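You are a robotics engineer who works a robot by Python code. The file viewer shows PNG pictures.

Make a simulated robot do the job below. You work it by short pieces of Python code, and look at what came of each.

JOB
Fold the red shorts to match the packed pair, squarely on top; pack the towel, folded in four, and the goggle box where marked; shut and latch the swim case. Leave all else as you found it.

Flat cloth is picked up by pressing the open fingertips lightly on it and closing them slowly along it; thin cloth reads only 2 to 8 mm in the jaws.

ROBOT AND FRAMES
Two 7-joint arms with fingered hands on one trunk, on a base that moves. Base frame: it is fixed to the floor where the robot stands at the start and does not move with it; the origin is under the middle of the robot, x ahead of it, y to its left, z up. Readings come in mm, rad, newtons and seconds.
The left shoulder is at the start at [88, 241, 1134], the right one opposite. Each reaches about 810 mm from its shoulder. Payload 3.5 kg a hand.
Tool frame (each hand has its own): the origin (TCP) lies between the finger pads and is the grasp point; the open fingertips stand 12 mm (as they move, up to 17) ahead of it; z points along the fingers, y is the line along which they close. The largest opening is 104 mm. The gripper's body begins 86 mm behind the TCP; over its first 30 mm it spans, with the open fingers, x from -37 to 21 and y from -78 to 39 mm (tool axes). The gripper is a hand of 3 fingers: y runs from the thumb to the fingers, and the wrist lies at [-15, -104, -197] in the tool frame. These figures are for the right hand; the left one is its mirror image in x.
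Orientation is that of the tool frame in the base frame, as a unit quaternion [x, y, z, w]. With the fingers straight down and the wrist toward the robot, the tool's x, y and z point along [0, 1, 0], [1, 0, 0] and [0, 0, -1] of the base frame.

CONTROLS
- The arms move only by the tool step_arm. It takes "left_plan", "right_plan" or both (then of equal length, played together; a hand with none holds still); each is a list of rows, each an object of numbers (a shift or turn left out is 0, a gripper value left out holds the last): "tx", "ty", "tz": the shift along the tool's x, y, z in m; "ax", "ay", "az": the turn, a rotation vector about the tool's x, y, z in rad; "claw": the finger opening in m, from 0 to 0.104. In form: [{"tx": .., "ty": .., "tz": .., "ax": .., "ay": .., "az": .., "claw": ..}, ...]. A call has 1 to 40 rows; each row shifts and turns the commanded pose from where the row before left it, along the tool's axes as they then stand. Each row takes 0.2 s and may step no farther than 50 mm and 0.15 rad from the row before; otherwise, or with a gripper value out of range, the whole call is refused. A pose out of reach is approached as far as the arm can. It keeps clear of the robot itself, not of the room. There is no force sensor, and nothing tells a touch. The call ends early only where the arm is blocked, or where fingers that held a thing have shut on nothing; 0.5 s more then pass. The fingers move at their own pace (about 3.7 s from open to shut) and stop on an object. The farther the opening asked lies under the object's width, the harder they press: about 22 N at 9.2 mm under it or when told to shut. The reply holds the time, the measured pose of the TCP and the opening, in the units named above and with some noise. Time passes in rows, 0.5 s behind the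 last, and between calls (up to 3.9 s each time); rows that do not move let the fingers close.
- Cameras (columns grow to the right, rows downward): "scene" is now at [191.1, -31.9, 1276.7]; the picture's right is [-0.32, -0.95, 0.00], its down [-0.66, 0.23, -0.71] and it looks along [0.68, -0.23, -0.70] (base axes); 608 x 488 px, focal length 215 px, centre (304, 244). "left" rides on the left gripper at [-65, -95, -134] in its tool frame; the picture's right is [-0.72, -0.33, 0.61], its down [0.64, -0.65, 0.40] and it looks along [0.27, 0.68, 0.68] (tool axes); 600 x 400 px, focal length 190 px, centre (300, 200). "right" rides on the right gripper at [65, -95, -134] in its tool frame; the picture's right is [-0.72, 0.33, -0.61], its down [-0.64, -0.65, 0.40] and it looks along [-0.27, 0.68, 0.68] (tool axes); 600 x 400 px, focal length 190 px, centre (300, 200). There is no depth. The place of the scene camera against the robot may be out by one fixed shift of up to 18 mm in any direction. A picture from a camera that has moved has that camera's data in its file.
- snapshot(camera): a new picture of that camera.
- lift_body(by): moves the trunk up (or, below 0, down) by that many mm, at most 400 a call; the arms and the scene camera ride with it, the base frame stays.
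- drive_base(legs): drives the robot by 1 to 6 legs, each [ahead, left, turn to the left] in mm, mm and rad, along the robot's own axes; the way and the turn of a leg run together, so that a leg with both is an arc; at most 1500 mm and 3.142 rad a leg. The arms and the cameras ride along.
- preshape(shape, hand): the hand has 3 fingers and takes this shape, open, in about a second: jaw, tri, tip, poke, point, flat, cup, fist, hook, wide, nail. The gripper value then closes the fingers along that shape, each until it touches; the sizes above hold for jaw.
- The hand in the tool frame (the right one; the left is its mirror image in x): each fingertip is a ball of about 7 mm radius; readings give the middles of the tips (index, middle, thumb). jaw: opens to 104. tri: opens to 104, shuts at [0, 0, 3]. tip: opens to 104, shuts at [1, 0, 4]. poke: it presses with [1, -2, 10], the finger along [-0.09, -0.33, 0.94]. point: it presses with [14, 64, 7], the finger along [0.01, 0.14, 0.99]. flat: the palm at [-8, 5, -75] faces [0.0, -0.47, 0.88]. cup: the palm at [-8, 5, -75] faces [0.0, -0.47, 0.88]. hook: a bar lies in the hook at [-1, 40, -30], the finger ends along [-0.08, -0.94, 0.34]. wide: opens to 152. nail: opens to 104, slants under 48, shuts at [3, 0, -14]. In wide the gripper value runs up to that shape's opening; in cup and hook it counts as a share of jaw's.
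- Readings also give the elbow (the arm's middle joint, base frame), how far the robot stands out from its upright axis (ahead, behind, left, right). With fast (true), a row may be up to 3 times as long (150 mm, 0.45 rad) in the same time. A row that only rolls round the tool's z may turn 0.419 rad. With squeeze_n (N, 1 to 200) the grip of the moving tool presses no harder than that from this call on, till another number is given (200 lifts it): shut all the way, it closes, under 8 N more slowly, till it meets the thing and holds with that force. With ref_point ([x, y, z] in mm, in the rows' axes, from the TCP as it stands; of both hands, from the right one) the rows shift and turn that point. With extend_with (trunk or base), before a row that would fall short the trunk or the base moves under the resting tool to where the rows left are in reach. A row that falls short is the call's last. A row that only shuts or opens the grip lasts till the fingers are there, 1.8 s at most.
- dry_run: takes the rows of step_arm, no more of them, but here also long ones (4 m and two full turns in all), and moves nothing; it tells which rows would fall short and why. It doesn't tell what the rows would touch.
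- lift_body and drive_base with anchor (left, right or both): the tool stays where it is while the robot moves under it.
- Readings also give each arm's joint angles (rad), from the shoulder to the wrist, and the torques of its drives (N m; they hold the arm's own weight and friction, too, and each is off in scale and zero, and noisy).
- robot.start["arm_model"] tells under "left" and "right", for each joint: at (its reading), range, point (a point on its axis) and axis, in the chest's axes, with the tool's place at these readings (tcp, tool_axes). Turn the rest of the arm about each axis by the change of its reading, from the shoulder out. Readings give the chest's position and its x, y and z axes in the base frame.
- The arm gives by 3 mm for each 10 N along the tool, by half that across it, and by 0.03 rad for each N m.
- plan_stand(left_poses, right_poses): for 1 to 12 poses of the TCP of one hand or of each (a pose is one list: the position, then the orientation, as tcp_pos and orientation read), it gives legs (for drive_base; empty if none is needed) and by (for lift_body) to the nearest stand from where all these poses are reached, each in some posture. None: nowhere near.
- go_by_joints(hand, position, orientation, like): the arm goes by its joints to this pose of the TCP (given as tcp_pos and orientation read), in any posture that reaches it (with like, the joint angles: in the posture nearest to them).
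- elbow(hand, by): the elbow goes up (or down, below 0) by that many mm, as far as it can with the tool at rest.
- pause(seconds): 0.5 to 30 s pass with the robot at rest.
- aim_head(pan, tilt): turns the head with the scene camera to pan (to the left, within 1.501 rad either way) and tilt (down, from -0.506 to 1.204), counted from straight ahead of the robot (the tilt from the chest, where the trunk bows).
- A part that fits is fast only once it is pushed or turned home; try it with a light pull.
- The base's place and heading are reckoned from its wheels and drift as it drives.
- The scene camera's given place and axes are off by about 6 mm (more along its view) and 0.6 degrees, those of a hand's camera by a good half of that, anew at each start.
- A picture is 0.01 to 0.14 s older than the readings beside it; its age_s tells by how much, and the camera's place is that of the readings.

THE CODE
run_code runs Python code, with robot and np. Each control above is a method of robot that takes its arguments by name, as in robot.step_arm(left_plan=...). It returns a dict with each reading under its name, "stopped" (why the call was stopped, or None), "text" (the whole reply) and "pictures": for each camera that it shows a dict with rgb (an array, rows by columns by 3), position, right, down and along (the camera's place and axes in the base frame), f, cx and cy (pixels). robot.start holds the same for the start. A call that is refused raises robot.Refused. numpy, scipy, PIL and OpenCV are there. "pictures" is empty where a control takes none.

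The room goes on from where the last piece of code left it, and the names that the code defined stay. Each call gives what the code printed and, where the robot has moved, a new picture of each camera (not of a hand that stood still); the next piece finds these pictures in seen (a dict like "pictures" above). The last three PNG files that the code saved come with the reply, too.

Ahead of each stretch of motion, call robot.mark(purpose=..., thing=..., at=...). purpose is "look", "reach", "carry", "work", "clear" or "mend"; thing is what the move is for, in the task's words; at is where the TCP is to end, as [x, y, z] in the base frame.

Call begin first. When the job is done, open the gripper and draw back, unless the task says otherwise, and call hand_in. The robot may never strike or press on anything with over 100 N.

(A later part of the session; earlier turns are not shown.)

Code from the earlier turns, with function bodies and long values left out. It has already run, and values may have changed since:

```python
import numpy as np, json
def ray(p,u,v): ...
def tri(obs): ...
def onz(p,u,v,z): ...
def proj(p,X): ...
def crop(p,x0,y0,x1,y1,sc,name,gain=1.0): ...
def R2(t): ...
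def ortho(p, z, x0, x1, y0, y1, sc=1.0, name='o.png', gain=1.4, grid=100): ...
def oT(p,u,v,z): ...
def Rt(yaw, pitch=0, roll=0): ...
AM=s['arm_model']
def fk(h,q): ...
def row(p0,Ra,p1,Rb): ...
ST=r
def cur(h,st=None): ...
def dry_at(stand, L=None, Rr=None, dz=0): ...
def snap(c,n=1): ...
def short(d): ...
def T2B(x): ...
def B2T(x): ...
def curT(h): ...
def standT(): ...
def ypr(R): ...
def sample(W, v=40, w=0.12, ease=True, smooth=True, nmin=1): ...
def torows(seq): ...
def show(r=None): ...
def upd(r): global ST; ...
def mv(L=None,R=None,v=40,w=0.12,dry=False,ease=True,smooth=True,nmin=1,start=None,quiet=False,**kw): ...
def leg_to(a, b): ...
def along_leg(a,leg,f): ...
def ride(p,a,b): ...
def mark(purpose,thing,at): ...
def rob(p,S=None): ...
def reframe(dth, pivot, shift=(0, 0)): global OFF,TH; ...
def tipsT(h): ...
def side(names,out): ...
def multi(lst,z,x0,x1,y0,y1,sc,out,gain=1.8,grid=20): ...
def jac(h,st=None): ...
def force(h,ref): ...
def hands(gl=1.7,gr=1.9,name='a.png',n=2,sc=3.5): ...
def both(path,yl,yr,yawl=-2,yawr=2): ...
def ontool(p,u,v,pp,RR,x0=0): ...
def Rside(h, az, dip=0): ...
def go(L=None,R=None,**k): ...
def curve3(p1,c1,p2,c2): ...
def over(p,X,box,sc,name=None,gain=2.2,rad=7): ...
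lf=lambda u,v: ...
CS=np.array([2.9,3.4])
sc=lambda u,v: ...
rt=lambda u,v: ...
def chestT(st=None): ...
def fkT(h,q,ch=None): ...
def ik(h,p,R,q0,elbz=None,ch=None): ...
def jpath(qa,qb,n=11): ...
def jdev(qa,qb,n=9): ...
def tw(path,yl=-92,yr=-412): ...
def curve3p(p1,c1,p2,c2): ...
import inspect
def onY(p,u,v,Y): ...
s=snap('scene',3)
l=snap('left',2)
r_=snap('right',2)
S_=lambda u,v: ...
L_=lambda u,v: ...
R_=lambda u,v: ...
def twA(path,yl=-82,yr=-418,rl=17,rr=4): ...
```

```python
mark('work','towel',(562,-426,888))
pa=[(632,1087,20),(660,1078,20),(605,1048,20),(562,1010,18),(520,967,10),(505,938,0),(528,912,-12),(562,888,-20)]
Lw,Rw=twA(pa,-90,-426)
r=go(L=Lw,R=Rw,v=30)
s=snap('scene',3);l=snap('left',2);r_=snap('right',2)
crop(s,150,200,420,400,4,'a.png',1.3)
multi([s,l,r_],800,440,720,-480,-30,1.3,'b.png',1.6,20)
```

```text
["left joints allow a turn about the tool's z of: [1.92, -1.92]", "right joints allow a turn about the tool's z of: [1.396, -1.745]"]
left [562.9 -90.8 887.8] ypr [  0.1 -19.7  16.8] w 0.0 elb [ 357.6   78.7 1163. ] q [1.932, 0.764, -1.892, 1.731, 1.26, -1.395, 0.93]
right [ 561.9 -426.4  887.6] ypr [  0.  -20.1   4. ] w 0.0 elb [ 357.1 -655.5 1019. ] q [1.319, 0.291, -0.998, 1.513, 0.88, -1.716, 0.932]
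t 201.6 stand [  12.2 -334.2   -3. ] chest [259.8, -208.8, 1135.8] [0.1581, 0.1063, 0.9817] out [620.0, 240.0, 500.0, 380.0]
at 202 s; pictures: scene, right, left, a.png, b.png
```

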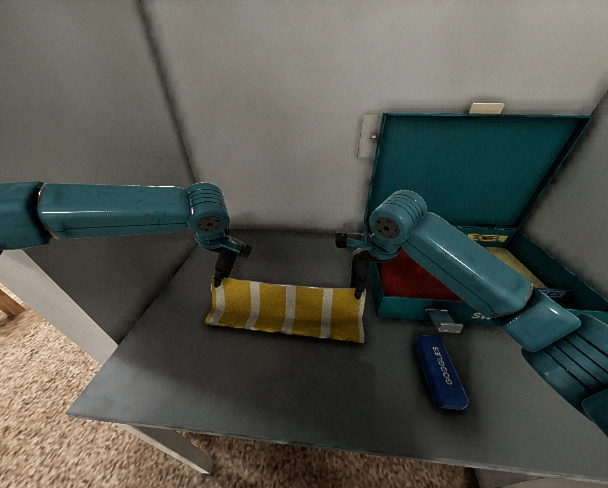

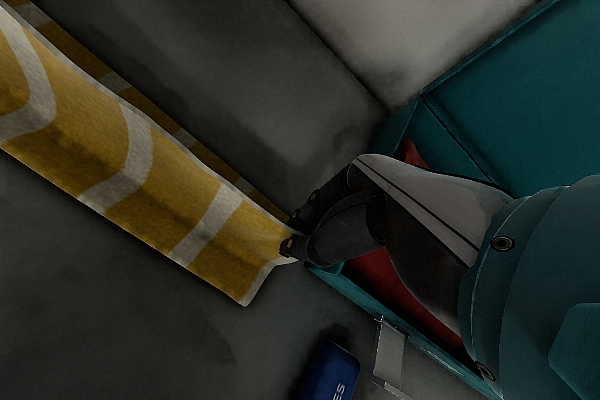

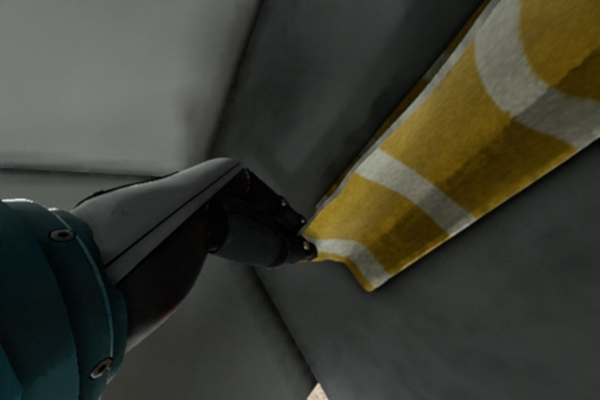

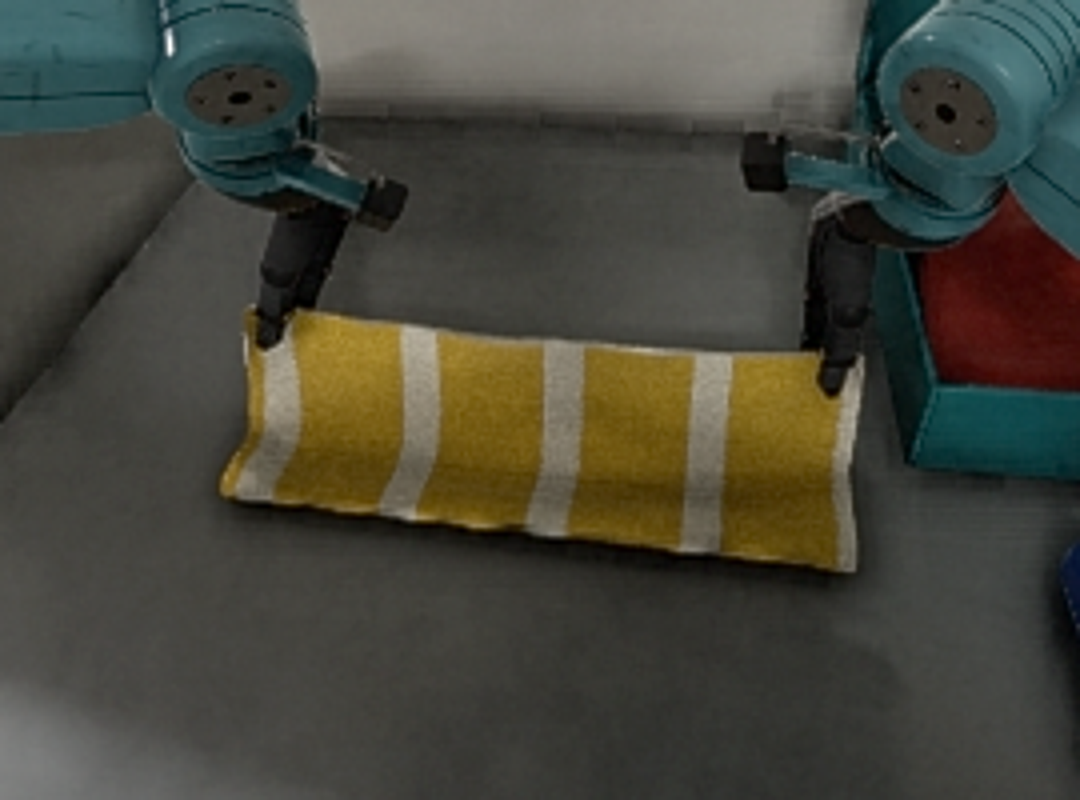

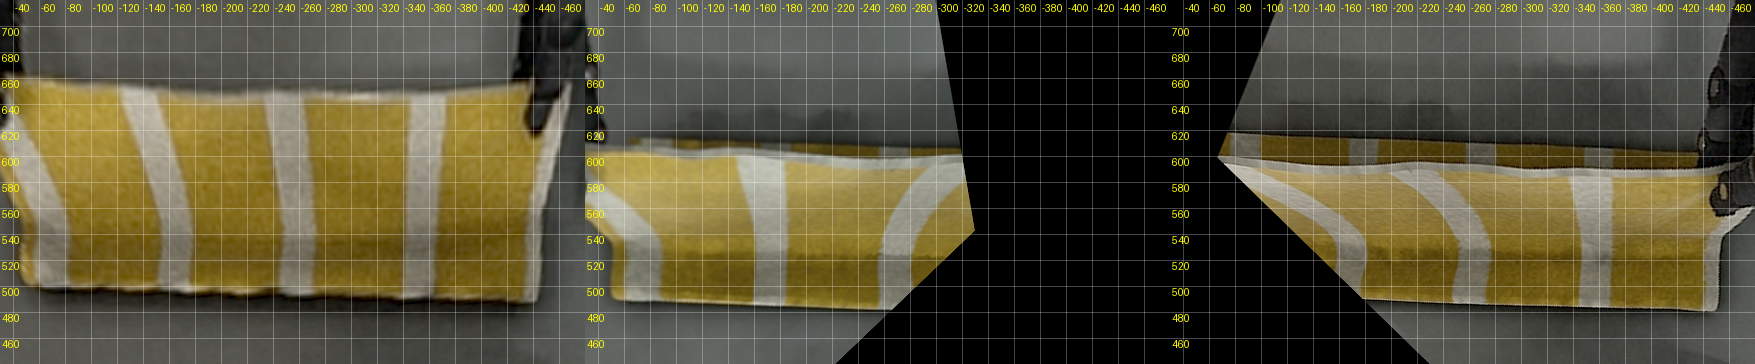

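```python
crop(r_,20,0,320,280,4,'a.png',2.4)
crop(l,280,0,520,290,4,'b.png',2.4)
multi([s,l,r_],900,520,640,-480,-30,1.3,'c.png',1.8,20)
```

```text
at 202 s; pictures: a.png, b.png, c.png
```

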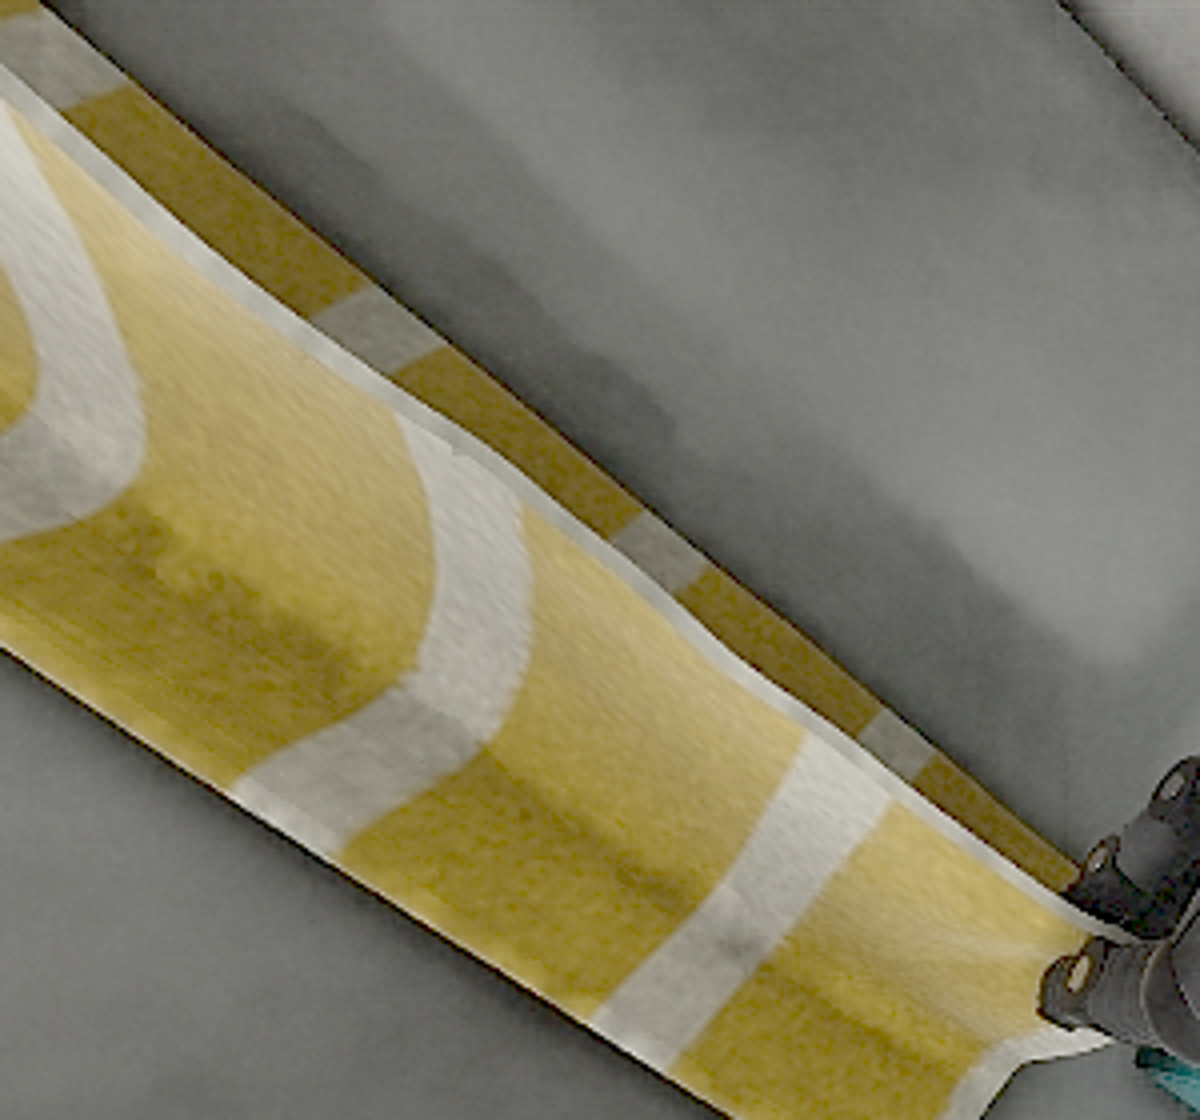

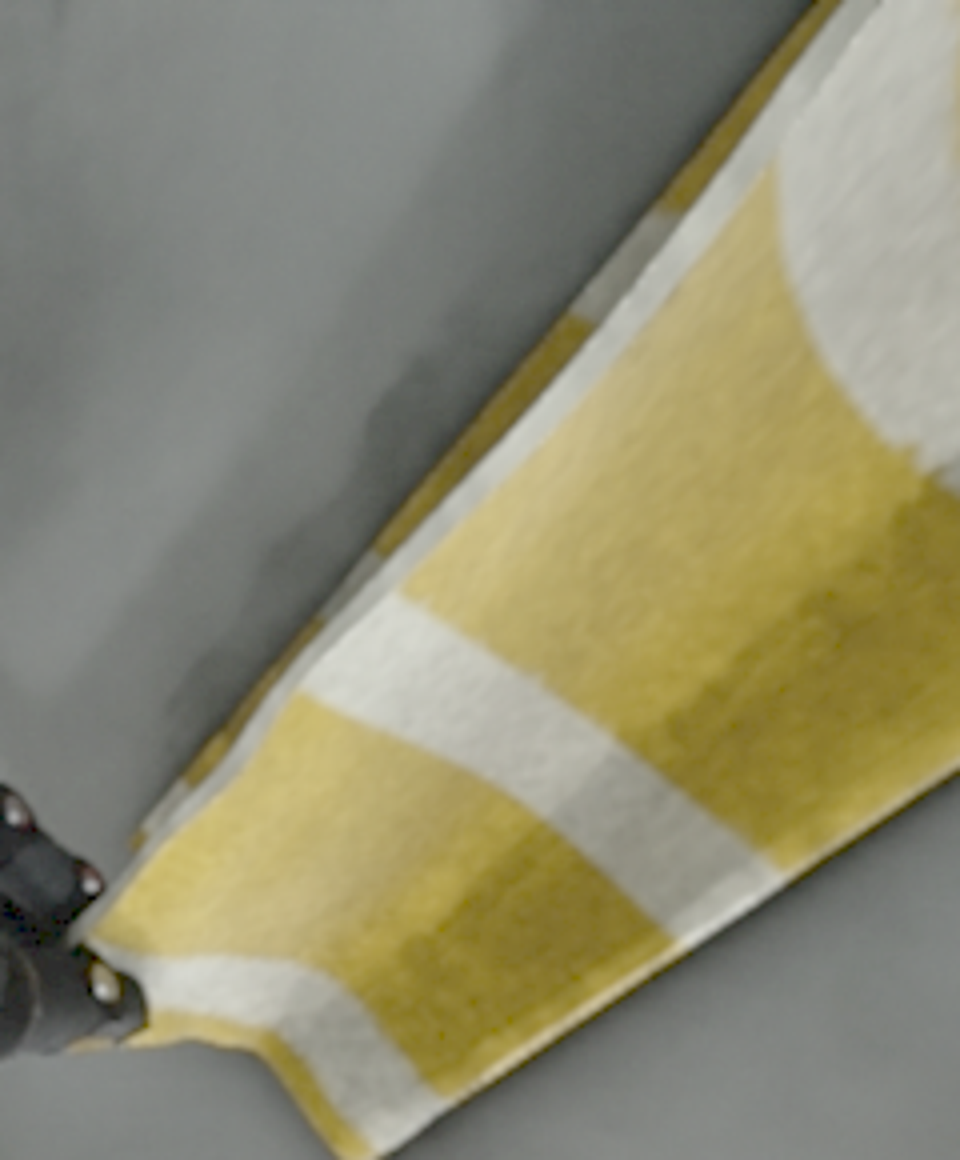

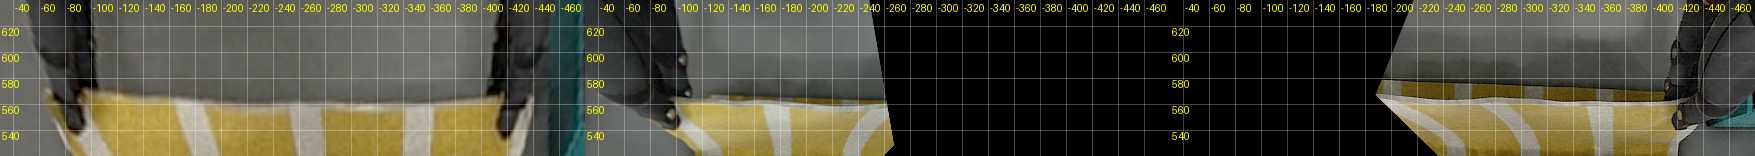

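```python
crop(s,195,270,375,355,7,'a.png',1.5)
crop(r_,60,150,310,320,5,'b.png',2.2)
crop(l,290,100,600,310,4,'c.png',2.2)
```

```text
at 202 s; pictures: a.png, b.png, c.png
```

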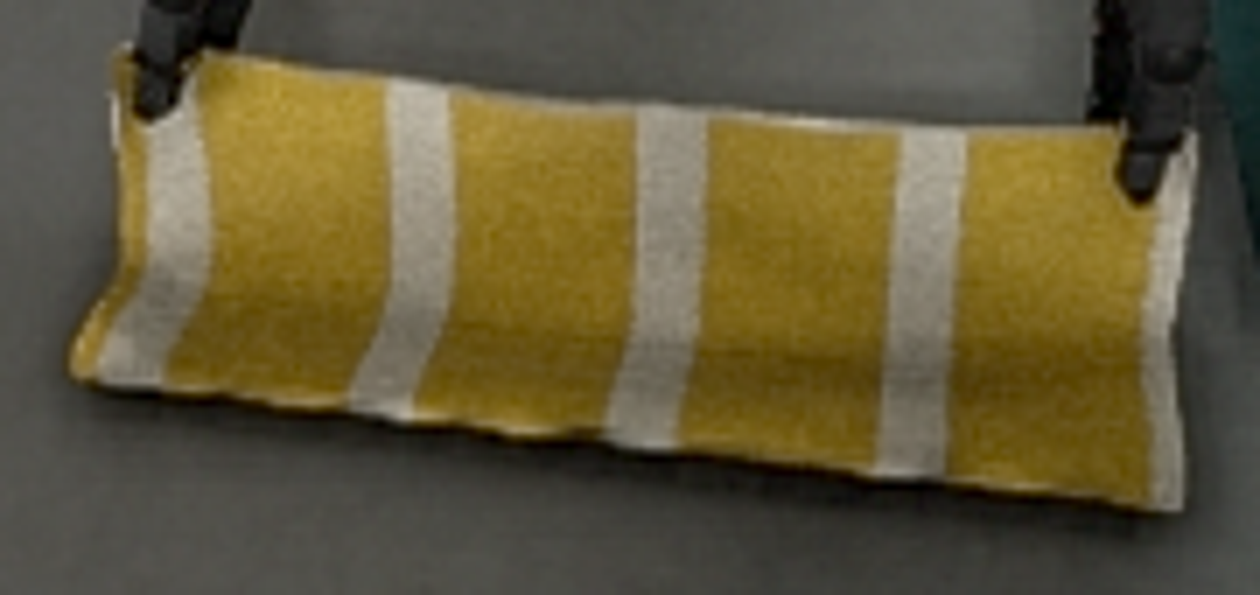

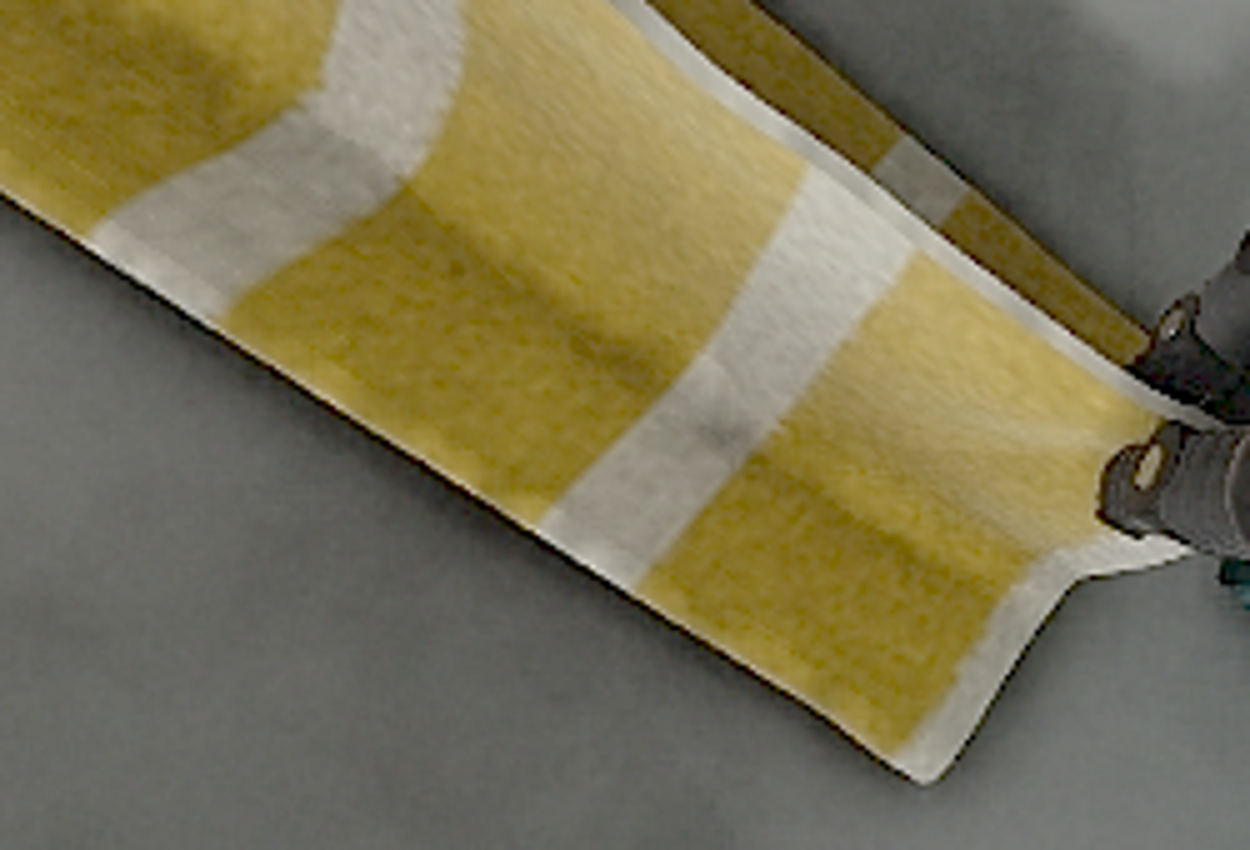

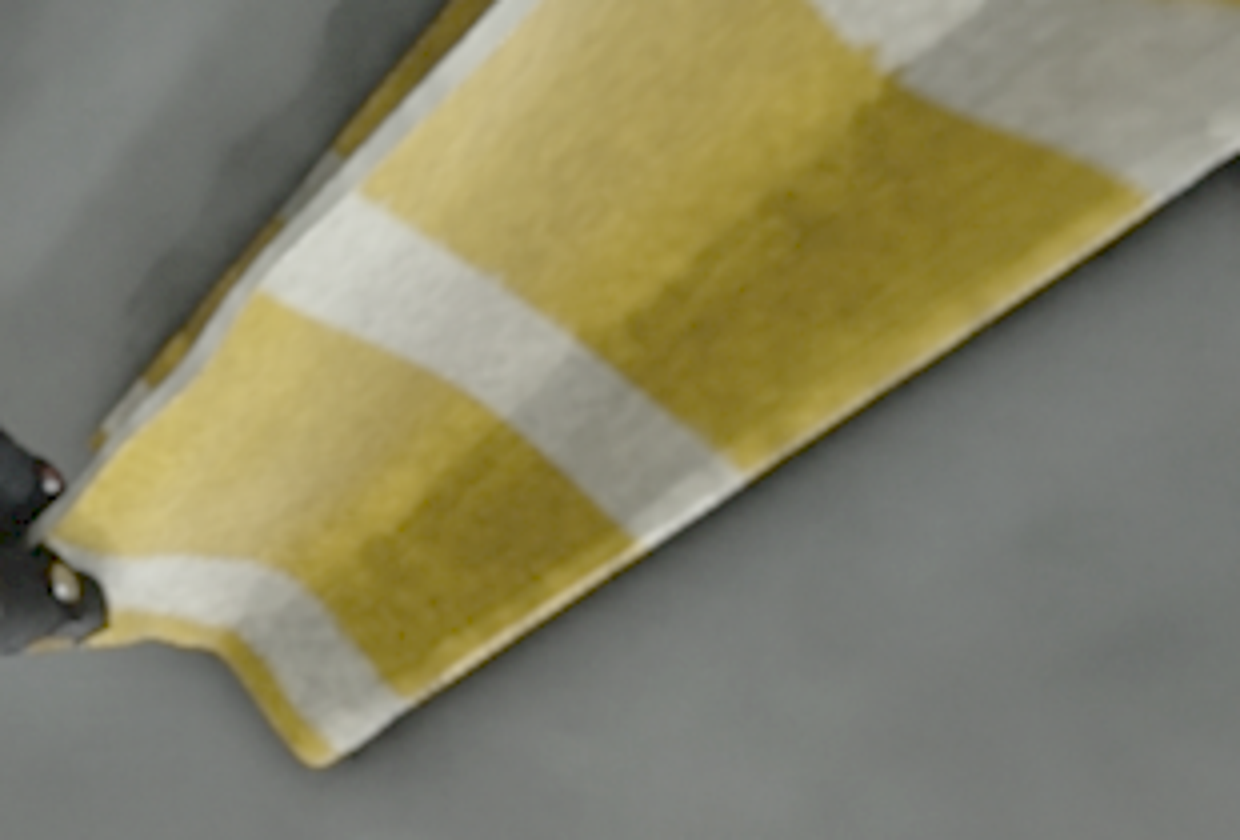

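```python
def c3(p1,c1,p2,c2):
    c2=np.array(c2,float);t=np.linspace(0,len(c2)-1,300);dense=np.stack([np.interp(t,np.arange(len(c2)),c2[:,i]) for i in(0,1)],1);o=[]
    for u,v in c1:
        best=min(((tri([(p1,u,v),(p2,a,b)])) for a,b in dense),key=lambda z:z[1].sum());o.append(B2T(best[0]))
    o=np.array(o);print(o.round());print('len',np.linalg.norm(np.diff(o,axis=0),axis=1).sum().round());return o
# stripe 2, right boundary: right cam (from the earlier 4x crop at 20,0) and left cam
rc=[(20+u/4,v/4) for u,v in [(5,100),(60,190),(105,290),(135,380),(146,450),(130,490),(80,522),(0,542)]]+[(0,140)]
lc=[(290+u/4+3,100+v/4-2.5) for u,v in [(358,192),(430,235),(500,280),(575,340),(660,405),(745,472)]]
sc_=[(195+u/7+CS[0],270+v/7+CS[1]) for u,v in [(448,90),(453,160),(456,230),(452,290),(440,335),(425,375),(410,420)]]
c3(r_,rc[:-1],s,sc_)
# profile assuming constant Y
for Y in(-184,-188):
    o=np.array([onY(r_,u,v,Y) for u,v in rc]);print(Y,o[:,[0,2]].round().tolist())
rc3=[(20+u/4,v/4) for u,v in [(398,415),(425,480),(437,550),(430,620),(410,675),(350,715),(280,750),(232,788)]]
sc3=[(195+u/7+CS[0],270+v/7+CS[1]) for u,v in [(638,108),(637,180),(636,260),(632,330),(622,380),(603,440)]]
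o=np.array([onY(r_,u,v,-256) for u,v in rc3]);print(o[:,[0,2]].round().tolist(),np.linalg.norm(np.diff(o,axis=0),axis=1).sum())
print('top3L',B2T(tri([(r_,*rc3[0]),(l,280+778/4+3,165/4-2.5),(s,*sc3[0])])[0]))
print('nose3L',B2T(tri([(r_,*rc3[-1]),(l,290+1150/4+3,100+205/4-2.5),(s,*sc3[-1])])[0]))
for n,u,v in [('1R',128,78),('2L',368,285),('2R',448,345),('3L',643,510),('3R',708,568),('4L',880,708),('4R',935,755)]: print(n,oT(r_,20+u/4,v/4,802).round())
print('lowL corner',oT(l,280+135/4+3,838/4-2.5,802).round())
for n,u,v in [('2L',322,618),('2R',375,550),('3L',570,315),('3R',660,208)]: print(n,oT(l,280+u/4+3,v/4-2.5,802).round())
```

```text
[[ 566. -189.  885.]
 [ 563. -190.  872.]
 [ 557. -190.  854.]
 [ 549. -191.  835.]
 [ 540. -191.  819.]
 [ 531. -192.  813.]
 [ 520. -192.  812.]
 [ 508. -194.  821.]]
len 108.0
-184 [[568.0, 882.0], [565.0, 866.0], [559.0, 847.0], [550.0, 827.0], [541.0, 810.0], [532.0, 803.0], [520.0, 802.0], [507.0, 808.0], [497.0, 814.0]]
-188 [[567.0, 885.0], [564.0, 870.0], [558.0, 851.0], [549.0, 832.0], [540.0, 815.0], [531.0, 808.0], [520.0, 807.0], [508.0, 813.0], [497.0, 819.0]]
[[565.0, 883.0], [562.0, 864.0], [555.0, 843.0], [544.0, 822.0], [532.0, 808.0], [516.0, 810.0], [502.0, 817.0], [491.0, 817.0]] 126.52818429356573
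top3L [ 562.3 -257.4  883.2]
nose3L [ 485.7 -253.5  806.7]
1R [ 616. -100.  802.]
2L [ 611. -169.  802.]
2R [ 612. -192.  802.]
3L [ 608. -258.  802.]
3R [ 606. -282.  802.]
4L [ 604. -348.  802.]
4R [ 603. -371.  802.]
lowL corner [611. -76. 802.]
2L [ 606. -170.  802.]
2R [ 606. -193.  802.]
3L [ 604. -258.  802.]
3R [ 603. -281.  802.]
at 202 s; pictures: none, as the robot has not moved
```

```python
re=[(60+u/5,150+v/5) for u,v in [(1190,550),(1130,570),(1078,582),(1040,625),(1000,680),(965,740),(928,785)]]
se=[(195+u/7+CS[0],270+v/7+CS[1]) for u,v in [(1197,132),(1192,200),(1182,280),(1175,340),(1178,400),(1184,450),(1184,512)]]
c3(r_,re,s,se)
for Y in(-444,-450): print(Y,[onY(s,u,v,Y)[[0,2]].round().tolist() for u,v in se])
le=[(290+u/4+3,100+v/4-2.5) for u,v in [(30,650),(90,645),(150,640),(215,655),(250,700),(285,745),(315,770)]]
sl=[(195+u/7+CS[0],270+v/7+CS[1]) for u,v in [(113,50),(116,120),(119,200),(117,270),(95,305),(75,340),(72,375)]]
c3(l,le,s,sl)
for Y in(-70,-76): print(Y,[onY(s,u,v,Y)[[0,2]].round().tolist() for u,v in sl])
print(tipsT('left'),tipsT('right'))
```

```text
[[ 549. -448.  871.]
 [ 542. -449.  846.]
 [ 536. -451.  813.]
 [ 523. -452.  802.]
 [ 508. -454.  792.]
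 [ 494. -449.  808.]
 [ 482. -448.  805.]]
len 129.0
-444 [[551.0, 906.0], [538.0, 887.0], [527.0, 860.0], [518.0, 840.0], [501.0, 832.0], [484.0, 830.0], [470.0, 819.0]]
-450 [[568.0, 886.0], [555.0, 866.0], [543.0, 838.0], [534.0, 816.0], [515.0, 808.0], [498.0, 807.0], [483.0, 795.0]]
[[550. -77. 894.]
 [546. -73. 871.]
 [542. -69. 842.]
 [530. -68. 819.]
 [515. -80. 840.]
 [503. -89. 855.]
 [492. -69. 819.]]
len 171.0
-70 [[564.0, 892.0], [552.0, 868.0], [538.0, 841.0], [524.0, 819.0], [507.0, 822.0], [492.0, 824.0], [485.0, 815.0]]
-76 [[556.0, 902.0], [544.0, 878.0], [531.0, 851.0], [517.0, 830.0], [501.0, 833.0], [486.0, 835.0], [478.0, 826.0]]
[[564.7 -95.3 880.3]
 [565.9 -79.  884.4]
 [551.6 -89.4 886.4]] [[ 563.7 -420.3  883. ]
 [ 563.5 -436.5  881.6]
 [ 548.9 -425.3  888.6]]
at 202 s; pictures: none, as the robot has not moved
```

```python
mark('work','towel',(590,-428,837))
Lw=[((582,-90,863),Rt(0,-28,17)),((595,-91,837),Rt(0,-35,17))]
Rw=[((579,-427,863),Rt(0,-28,4)),((590,-428,837),Rt(0,-35,4))]
r=go(L=Lw,R=Rw,v=22)
if r is not None and not r.get('stopped'):
    l=snap('left',2);r_=snap('right',2);s=snap('scene',3)
    multi([s,l,r_],810,440,720,-480,-30,1.3,'b.png',1.8,20)
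    crop(s,150,200,420,400,4,'a.png',1.3)
```

```text
["left joints allow a turn about the tool's z of: [0.873, -1.222]", "right joints allow a turn about the tool's z of: [0.698, -0.873]"]
left [595.1 -91.2 837.3] ypr [ -0.3 -35.1  16.9] w 0.0 elb [ 393.9   13.8 1125. ] q [1.766, 0.522, -1.862, 1.169, 1.473, -1.419, 0.55]
right [ 590.2 -428.8  837.7] ypr [ -0.  -34.8   3.8] w 0.0 elb [ 373.6 -595.4 1036. ] q [1.388, 0.087, -1.007, 0.897, 0.969, -1.648, 0.644]
t 203.4 stand [  12.2 -334.3   -3. ] chest [259.9, -208.8, 1135.8] [0.1581, 0.1063, 0.9817] out [670.0, 240.0, 440.0, 320.0]
at 204 s; pictures: scene, right, left, b.png, a.png
```

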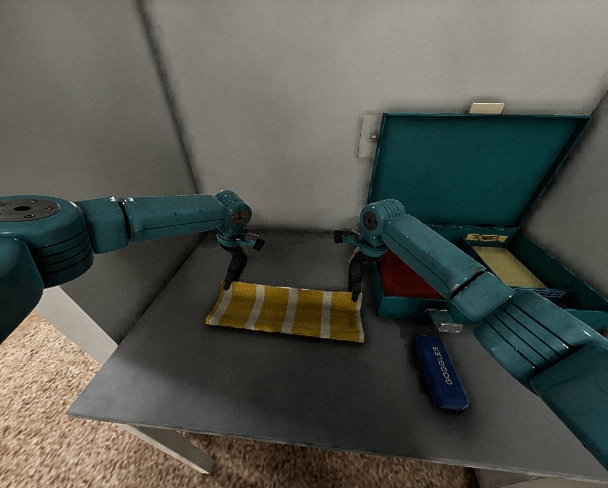

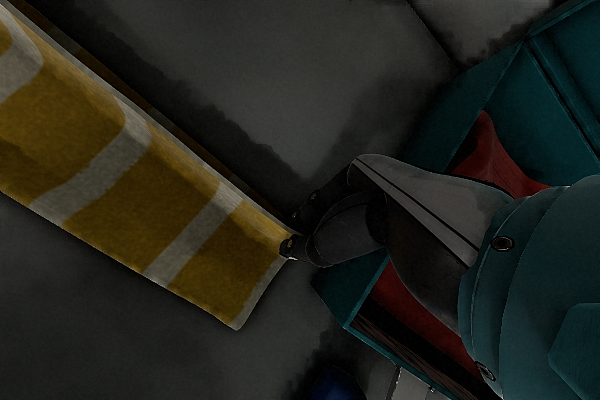

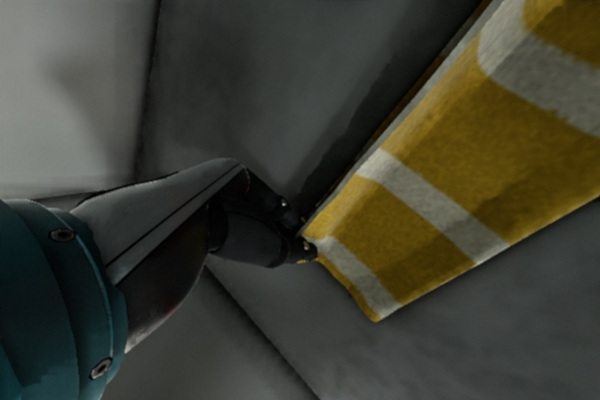

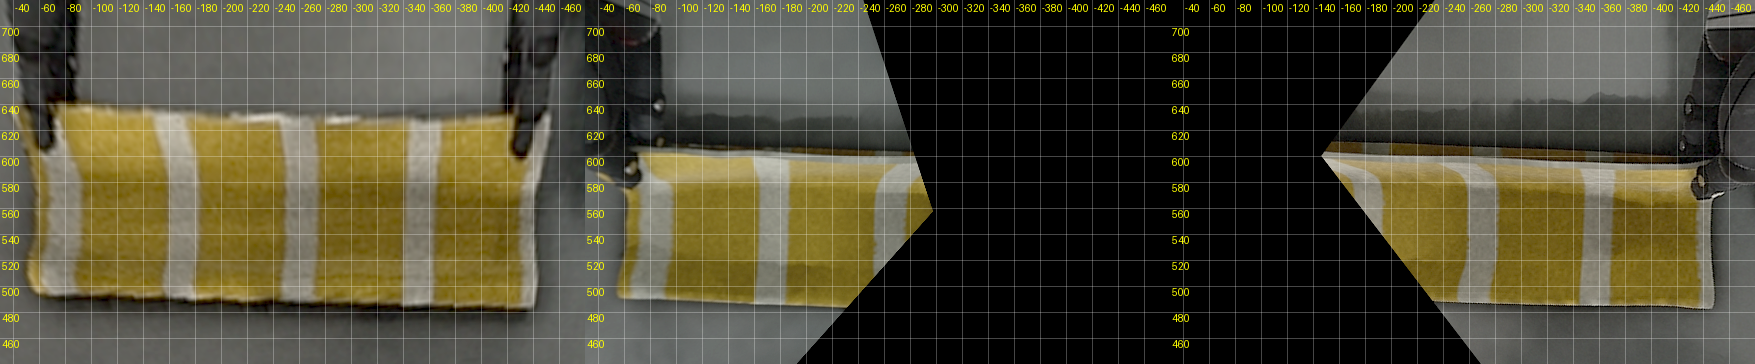

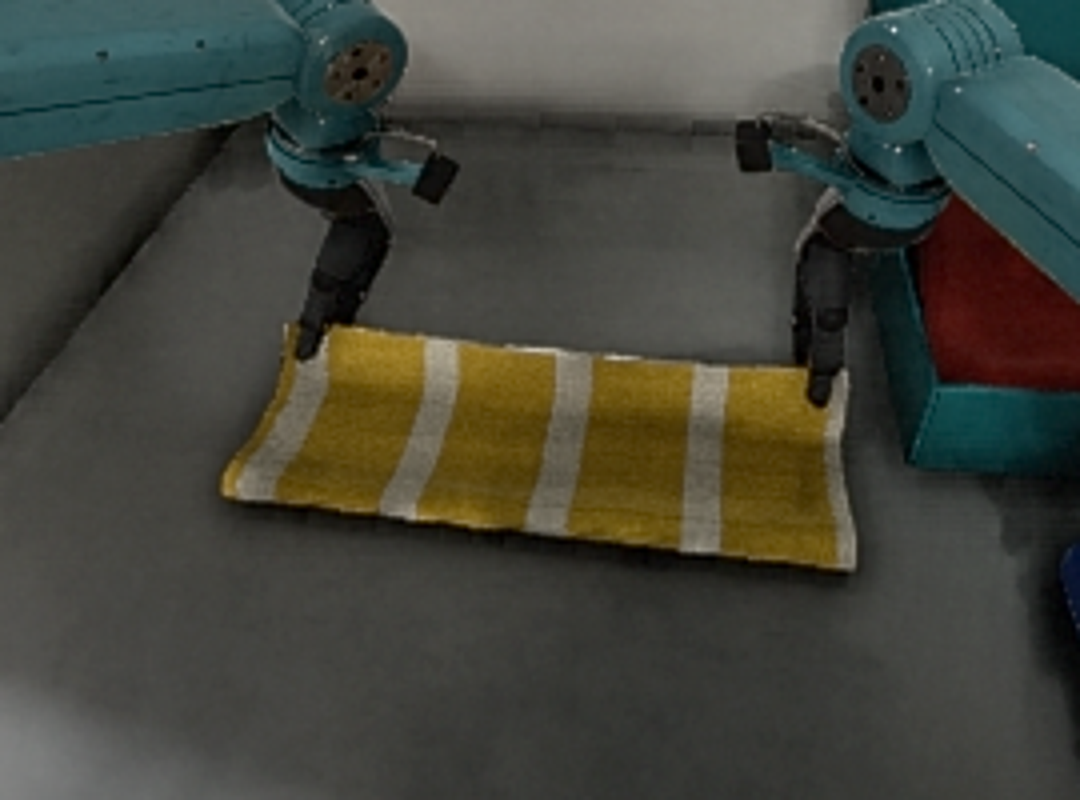

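```python
mark('clear','towel',(615,-428,890))
r=upd(robot.step_arm(left_plan=[{'claw':0.024}],right_plan=[{'claw':0.024}]))
Lw=[((612,-91,850),Rt(0,-30,17)),((620,-88,895),Rt(0,-15,17))]
Rw=[((607,-428,850),Rt(0,-30,4)),((612,-424,895),Rt(3,-15,4))]
r=go(L=Lw,R=Rw,v=22)
l=snap('left',2);r_=snap('right',2);s=snap('scene',3)
multi([s,l,r_],808,440,720,-480,-30,1.3,'b.png',1.8,20)
crop(s,150,200,420,400,4,'a.png',1.3)
```

```text
["left joints allow a turn about the tool's z of: [1.571, -1.745]", "right joints allow a turn about the tool's z of: [1.222, -1.396]"]
left [620.3 -87.8 894.9] ypr [  0.2 -15.   17.2] w 23.1 elb [ 370.6   57.6 1163. ] q [1.92, 0.681, -1.89, 1.527, 1.227, -1.312, 0.845]
right [ 612.4 -423.2  894.9] ypr [  2.7 -15.6   3.9] w 23.5 elb [ 368.4 -639.  1039. ] q [1.396, 0.236, -1.033, 1.311, 0.862, -1.573, 0.796]
t 206.6 stand [  12.2 -334.2   -3. ] chest [259.9, -208.8, 1136.3] [0.1578, 0.106, 0.9818] out [670.0, 240.0, 480.0, 360.0]
at 207 s; pictures: scene, right, left, b.png, a.png
```

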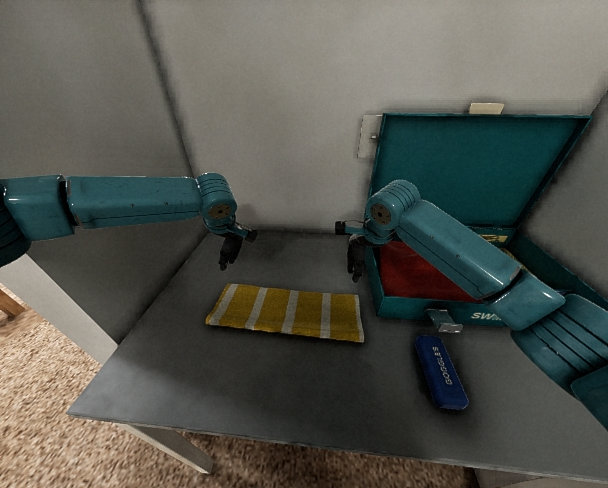

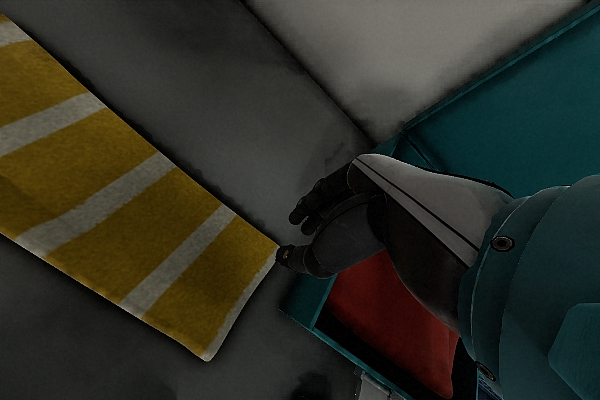

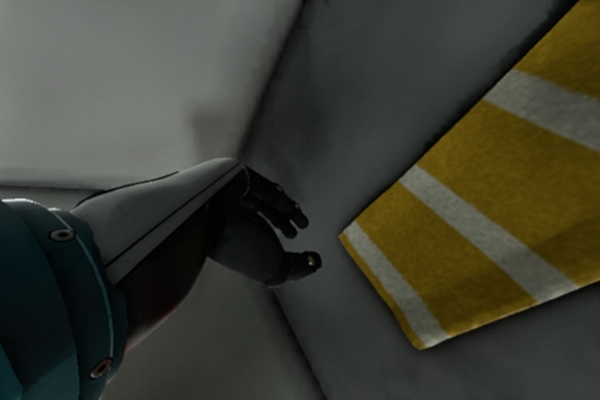

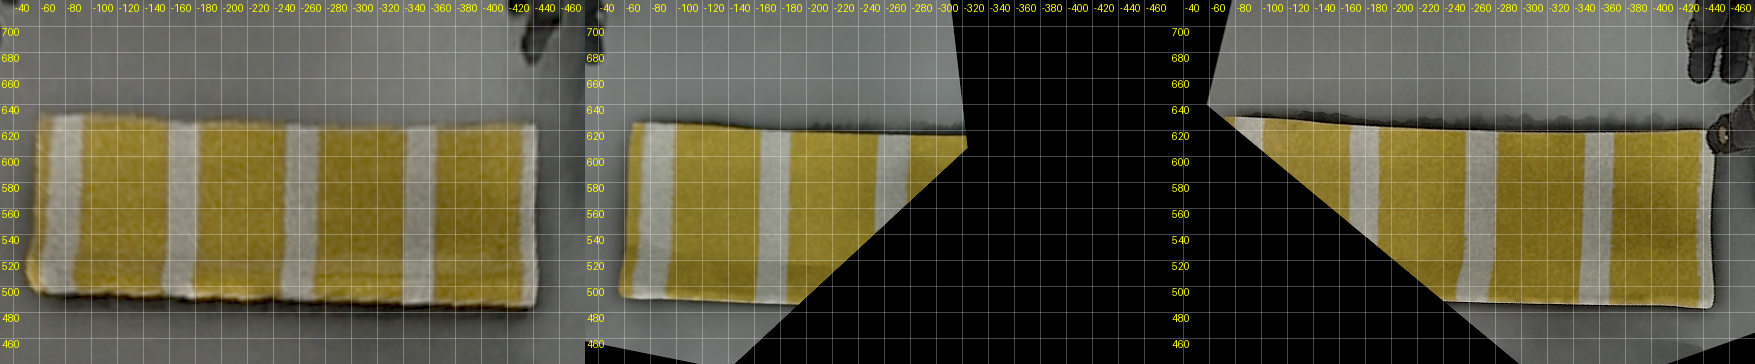

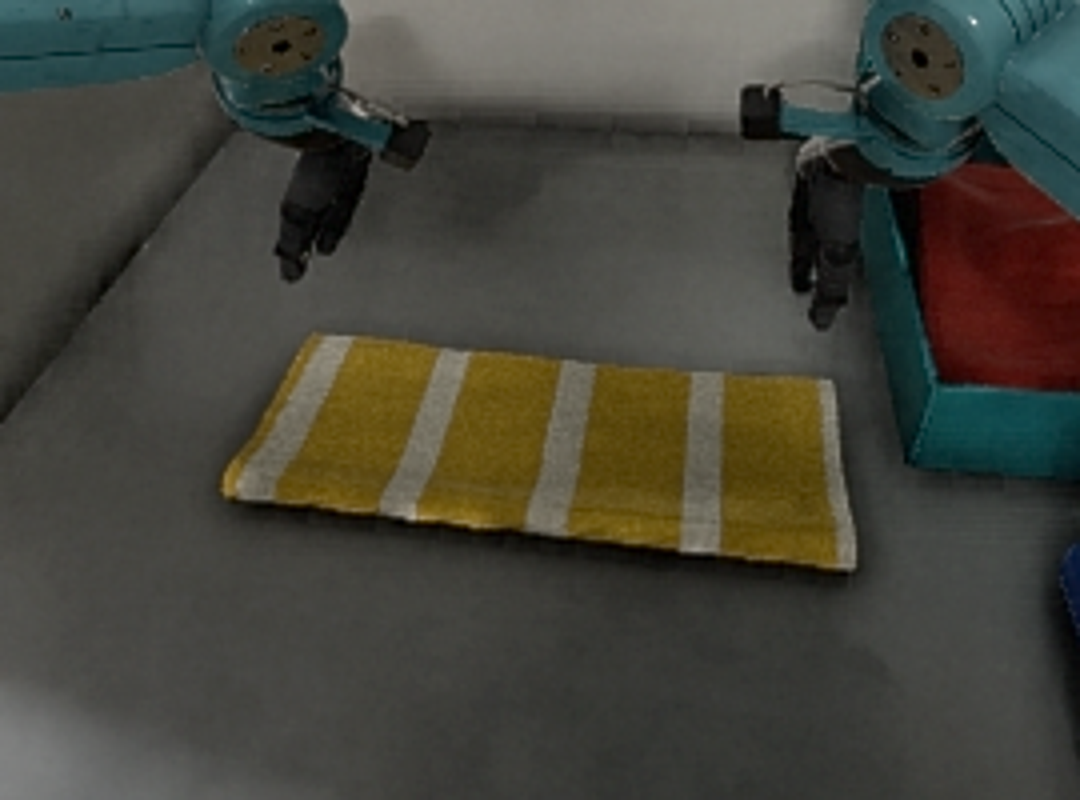

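```python
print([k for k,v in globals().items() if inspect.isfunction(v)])
for h in('left','right'):
    p,R=curT(h);print(((tipsT(h)-p)@R).round(1))
Lw=[((600,-75,950),Rt(0,0,17)),((570,-60,985),Rt(0,12,17))]
Rw=[((585,-340,900),Rt(45,-6,2),62),((551,-255.5,860),Rt(88.7,0,0),62)]
mv(L=Lw,R=Rw,dry=True)
for h,W in(('left',Lw),('right',Rw+[((551,-255.5,810),Rt(88.7,0,0)),((551,-255.5,1010),Rt(88.7,0,0)),((580,-400,1080),Rt(40,10,0))])):
    q=np.array(ST[h+'_joint angles'])
    for p,R,*_ in W:
        q,e=ik(h,p,R,q);pp,RR,J=fkT(h,q)
        print(h,p,q.round(2),round(e,1),'elb',J[3].round(),'wr',J[5].round())
print(robot.start['text'][:1500])
```

```text
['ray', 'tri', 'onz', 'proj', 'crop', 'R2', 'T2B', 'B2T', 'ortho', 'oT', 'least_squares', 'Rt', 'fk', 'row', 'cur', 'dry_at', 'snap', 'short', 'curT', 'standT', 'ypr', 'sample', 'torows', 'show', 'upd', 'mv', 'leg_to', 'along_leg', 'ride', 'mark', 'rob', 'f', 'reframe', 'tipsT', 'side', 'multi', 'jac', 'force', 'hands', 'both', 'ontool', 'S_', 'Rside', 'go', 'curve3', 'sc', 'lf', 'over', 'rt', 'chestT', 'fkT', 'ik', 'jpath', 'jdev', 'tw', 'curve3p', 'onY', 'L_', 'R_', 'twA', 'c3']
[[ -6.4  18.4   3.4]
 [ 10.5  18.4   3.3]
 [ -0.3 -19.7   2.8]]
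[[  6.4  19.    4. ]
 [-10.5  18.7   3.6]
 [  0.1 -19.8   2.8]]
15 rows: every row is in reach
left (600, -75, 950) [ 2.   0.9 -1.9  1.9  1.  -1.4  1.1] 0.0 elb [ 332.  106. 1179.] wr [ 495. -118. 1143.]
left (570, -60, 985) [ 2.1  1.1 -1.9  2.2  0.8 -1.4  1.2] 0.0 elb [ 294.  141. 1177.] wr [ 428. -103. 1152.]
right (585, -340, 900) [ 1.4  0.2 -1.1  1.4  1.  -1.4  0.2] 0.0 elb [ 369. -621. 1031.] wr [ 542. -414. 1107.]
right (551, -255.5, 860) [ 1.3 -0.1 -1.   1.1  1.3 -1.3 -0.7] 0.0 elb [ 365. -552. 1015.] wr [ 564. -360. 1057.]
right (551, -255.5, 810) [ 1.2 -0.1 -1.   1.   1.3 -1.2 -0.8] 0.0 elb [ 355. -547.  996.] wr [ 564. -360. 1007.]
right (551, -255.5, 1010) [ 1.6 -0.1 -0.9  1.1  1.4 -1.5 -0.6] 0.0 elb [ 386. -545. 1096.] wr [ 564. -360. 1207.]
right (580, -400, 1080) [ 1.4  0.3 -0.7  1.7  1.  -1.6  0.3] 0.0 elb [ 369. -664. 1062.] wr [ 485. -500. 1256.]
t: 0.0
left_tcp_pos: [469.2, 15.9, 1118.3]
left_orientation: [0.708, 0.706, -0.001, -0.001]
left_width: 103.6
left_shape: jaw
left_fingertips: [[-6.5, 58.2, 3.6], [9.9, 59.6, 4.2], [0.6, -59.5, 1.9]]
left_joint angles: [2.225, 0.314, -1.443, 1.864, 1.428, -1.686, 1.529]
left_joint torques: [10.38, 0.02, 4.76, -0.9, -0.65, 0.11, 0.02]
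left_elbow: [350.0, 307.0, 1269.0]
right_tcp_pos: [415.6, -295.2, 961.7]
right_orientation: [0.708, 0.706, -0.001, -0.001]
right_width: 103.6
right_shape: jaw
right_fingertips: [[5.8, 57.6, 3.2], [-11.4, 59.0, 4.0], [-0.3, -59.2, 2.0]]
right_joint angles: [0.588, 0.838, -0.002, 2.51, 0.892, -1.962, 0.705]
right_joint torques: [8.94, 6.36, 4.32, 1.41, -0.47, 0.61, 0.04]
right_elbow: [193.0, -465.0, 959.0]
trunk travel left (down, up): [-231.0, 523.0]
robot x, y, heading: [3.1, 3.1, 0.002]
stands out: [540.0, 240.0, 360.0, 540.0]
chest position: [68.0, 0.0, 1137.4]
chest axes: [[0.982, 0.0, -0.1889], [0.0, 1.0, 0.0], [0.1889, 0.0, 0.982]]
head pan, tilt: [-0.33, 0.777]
at 207 s; pictures: scene
```

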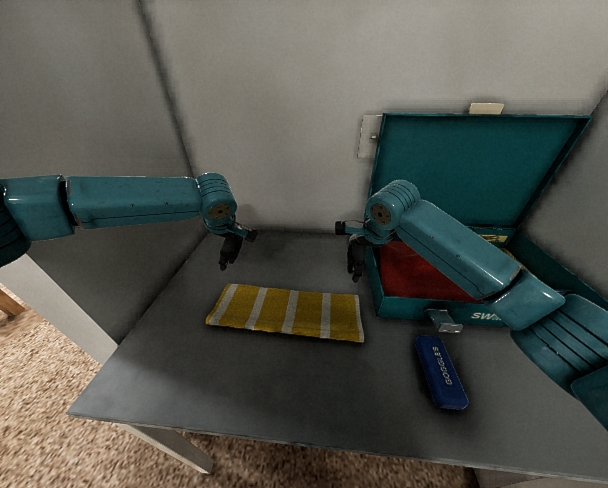

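```python
mark('reach','towel',(551,-255.5,811))
Lw=[((600,-75,950),Rt(0,0,17)),((570,-62,985),Rt(0,12,17))]
Rw=[((578,-320,892),Rt(55,-4,1),72),((551,-255.5,824),Rt(88.7,0,0),72)]
r=go(L=Lw,R=Rw,v=36,w=0.13)
ref=dict(ST)
l=snap('left',2);r_=snap('right',2);s=snap('scene',3)
print(tipsT('right'))
multi([s,l,r_],806,440,720,-480,-30,1.3,'b.png',1.8,20)
crop(r_,120,60,460,380,3.5,'a.png',1.8)
```

```text
["left joints allow a turn about the tool's z of: [3.84, -1.92]", "right joints allow a turn about the tool's z of: [2.269, -0.349]"]
left [570.1 -61.5 985. ] ypr [-0.2 11.9 17.1] w 23.1 elb [ 294.7  139.8 1181. ] q [2.094, 1.042, -1.881, 2.196, 0.785, -1.426, 1.225]
right [ 551.5 -255.8  823.4] ypr [88.6 -0.1 -0.2] w 73.0 elb [ 363.8 -556.7 1010. ] q [1.307, -0.033, -1.141, 1.016, 1.374, -1.173, -0.75]
t 210.0 stand [  12.2 -334.2   -3. ] chest [260.1, -208.5, 1135.6] [0.1584, 0.1067, 0.9816] out [600.0, 240.0, 550.0, 300.0]
[[ 546.5 -212.4  819.1]
 [ 563.9 -212.7  819.4]
 [ 551.1 -299.6  820.7]]
at 210 s; pictures: scene, right, left, b.png, a.png
```

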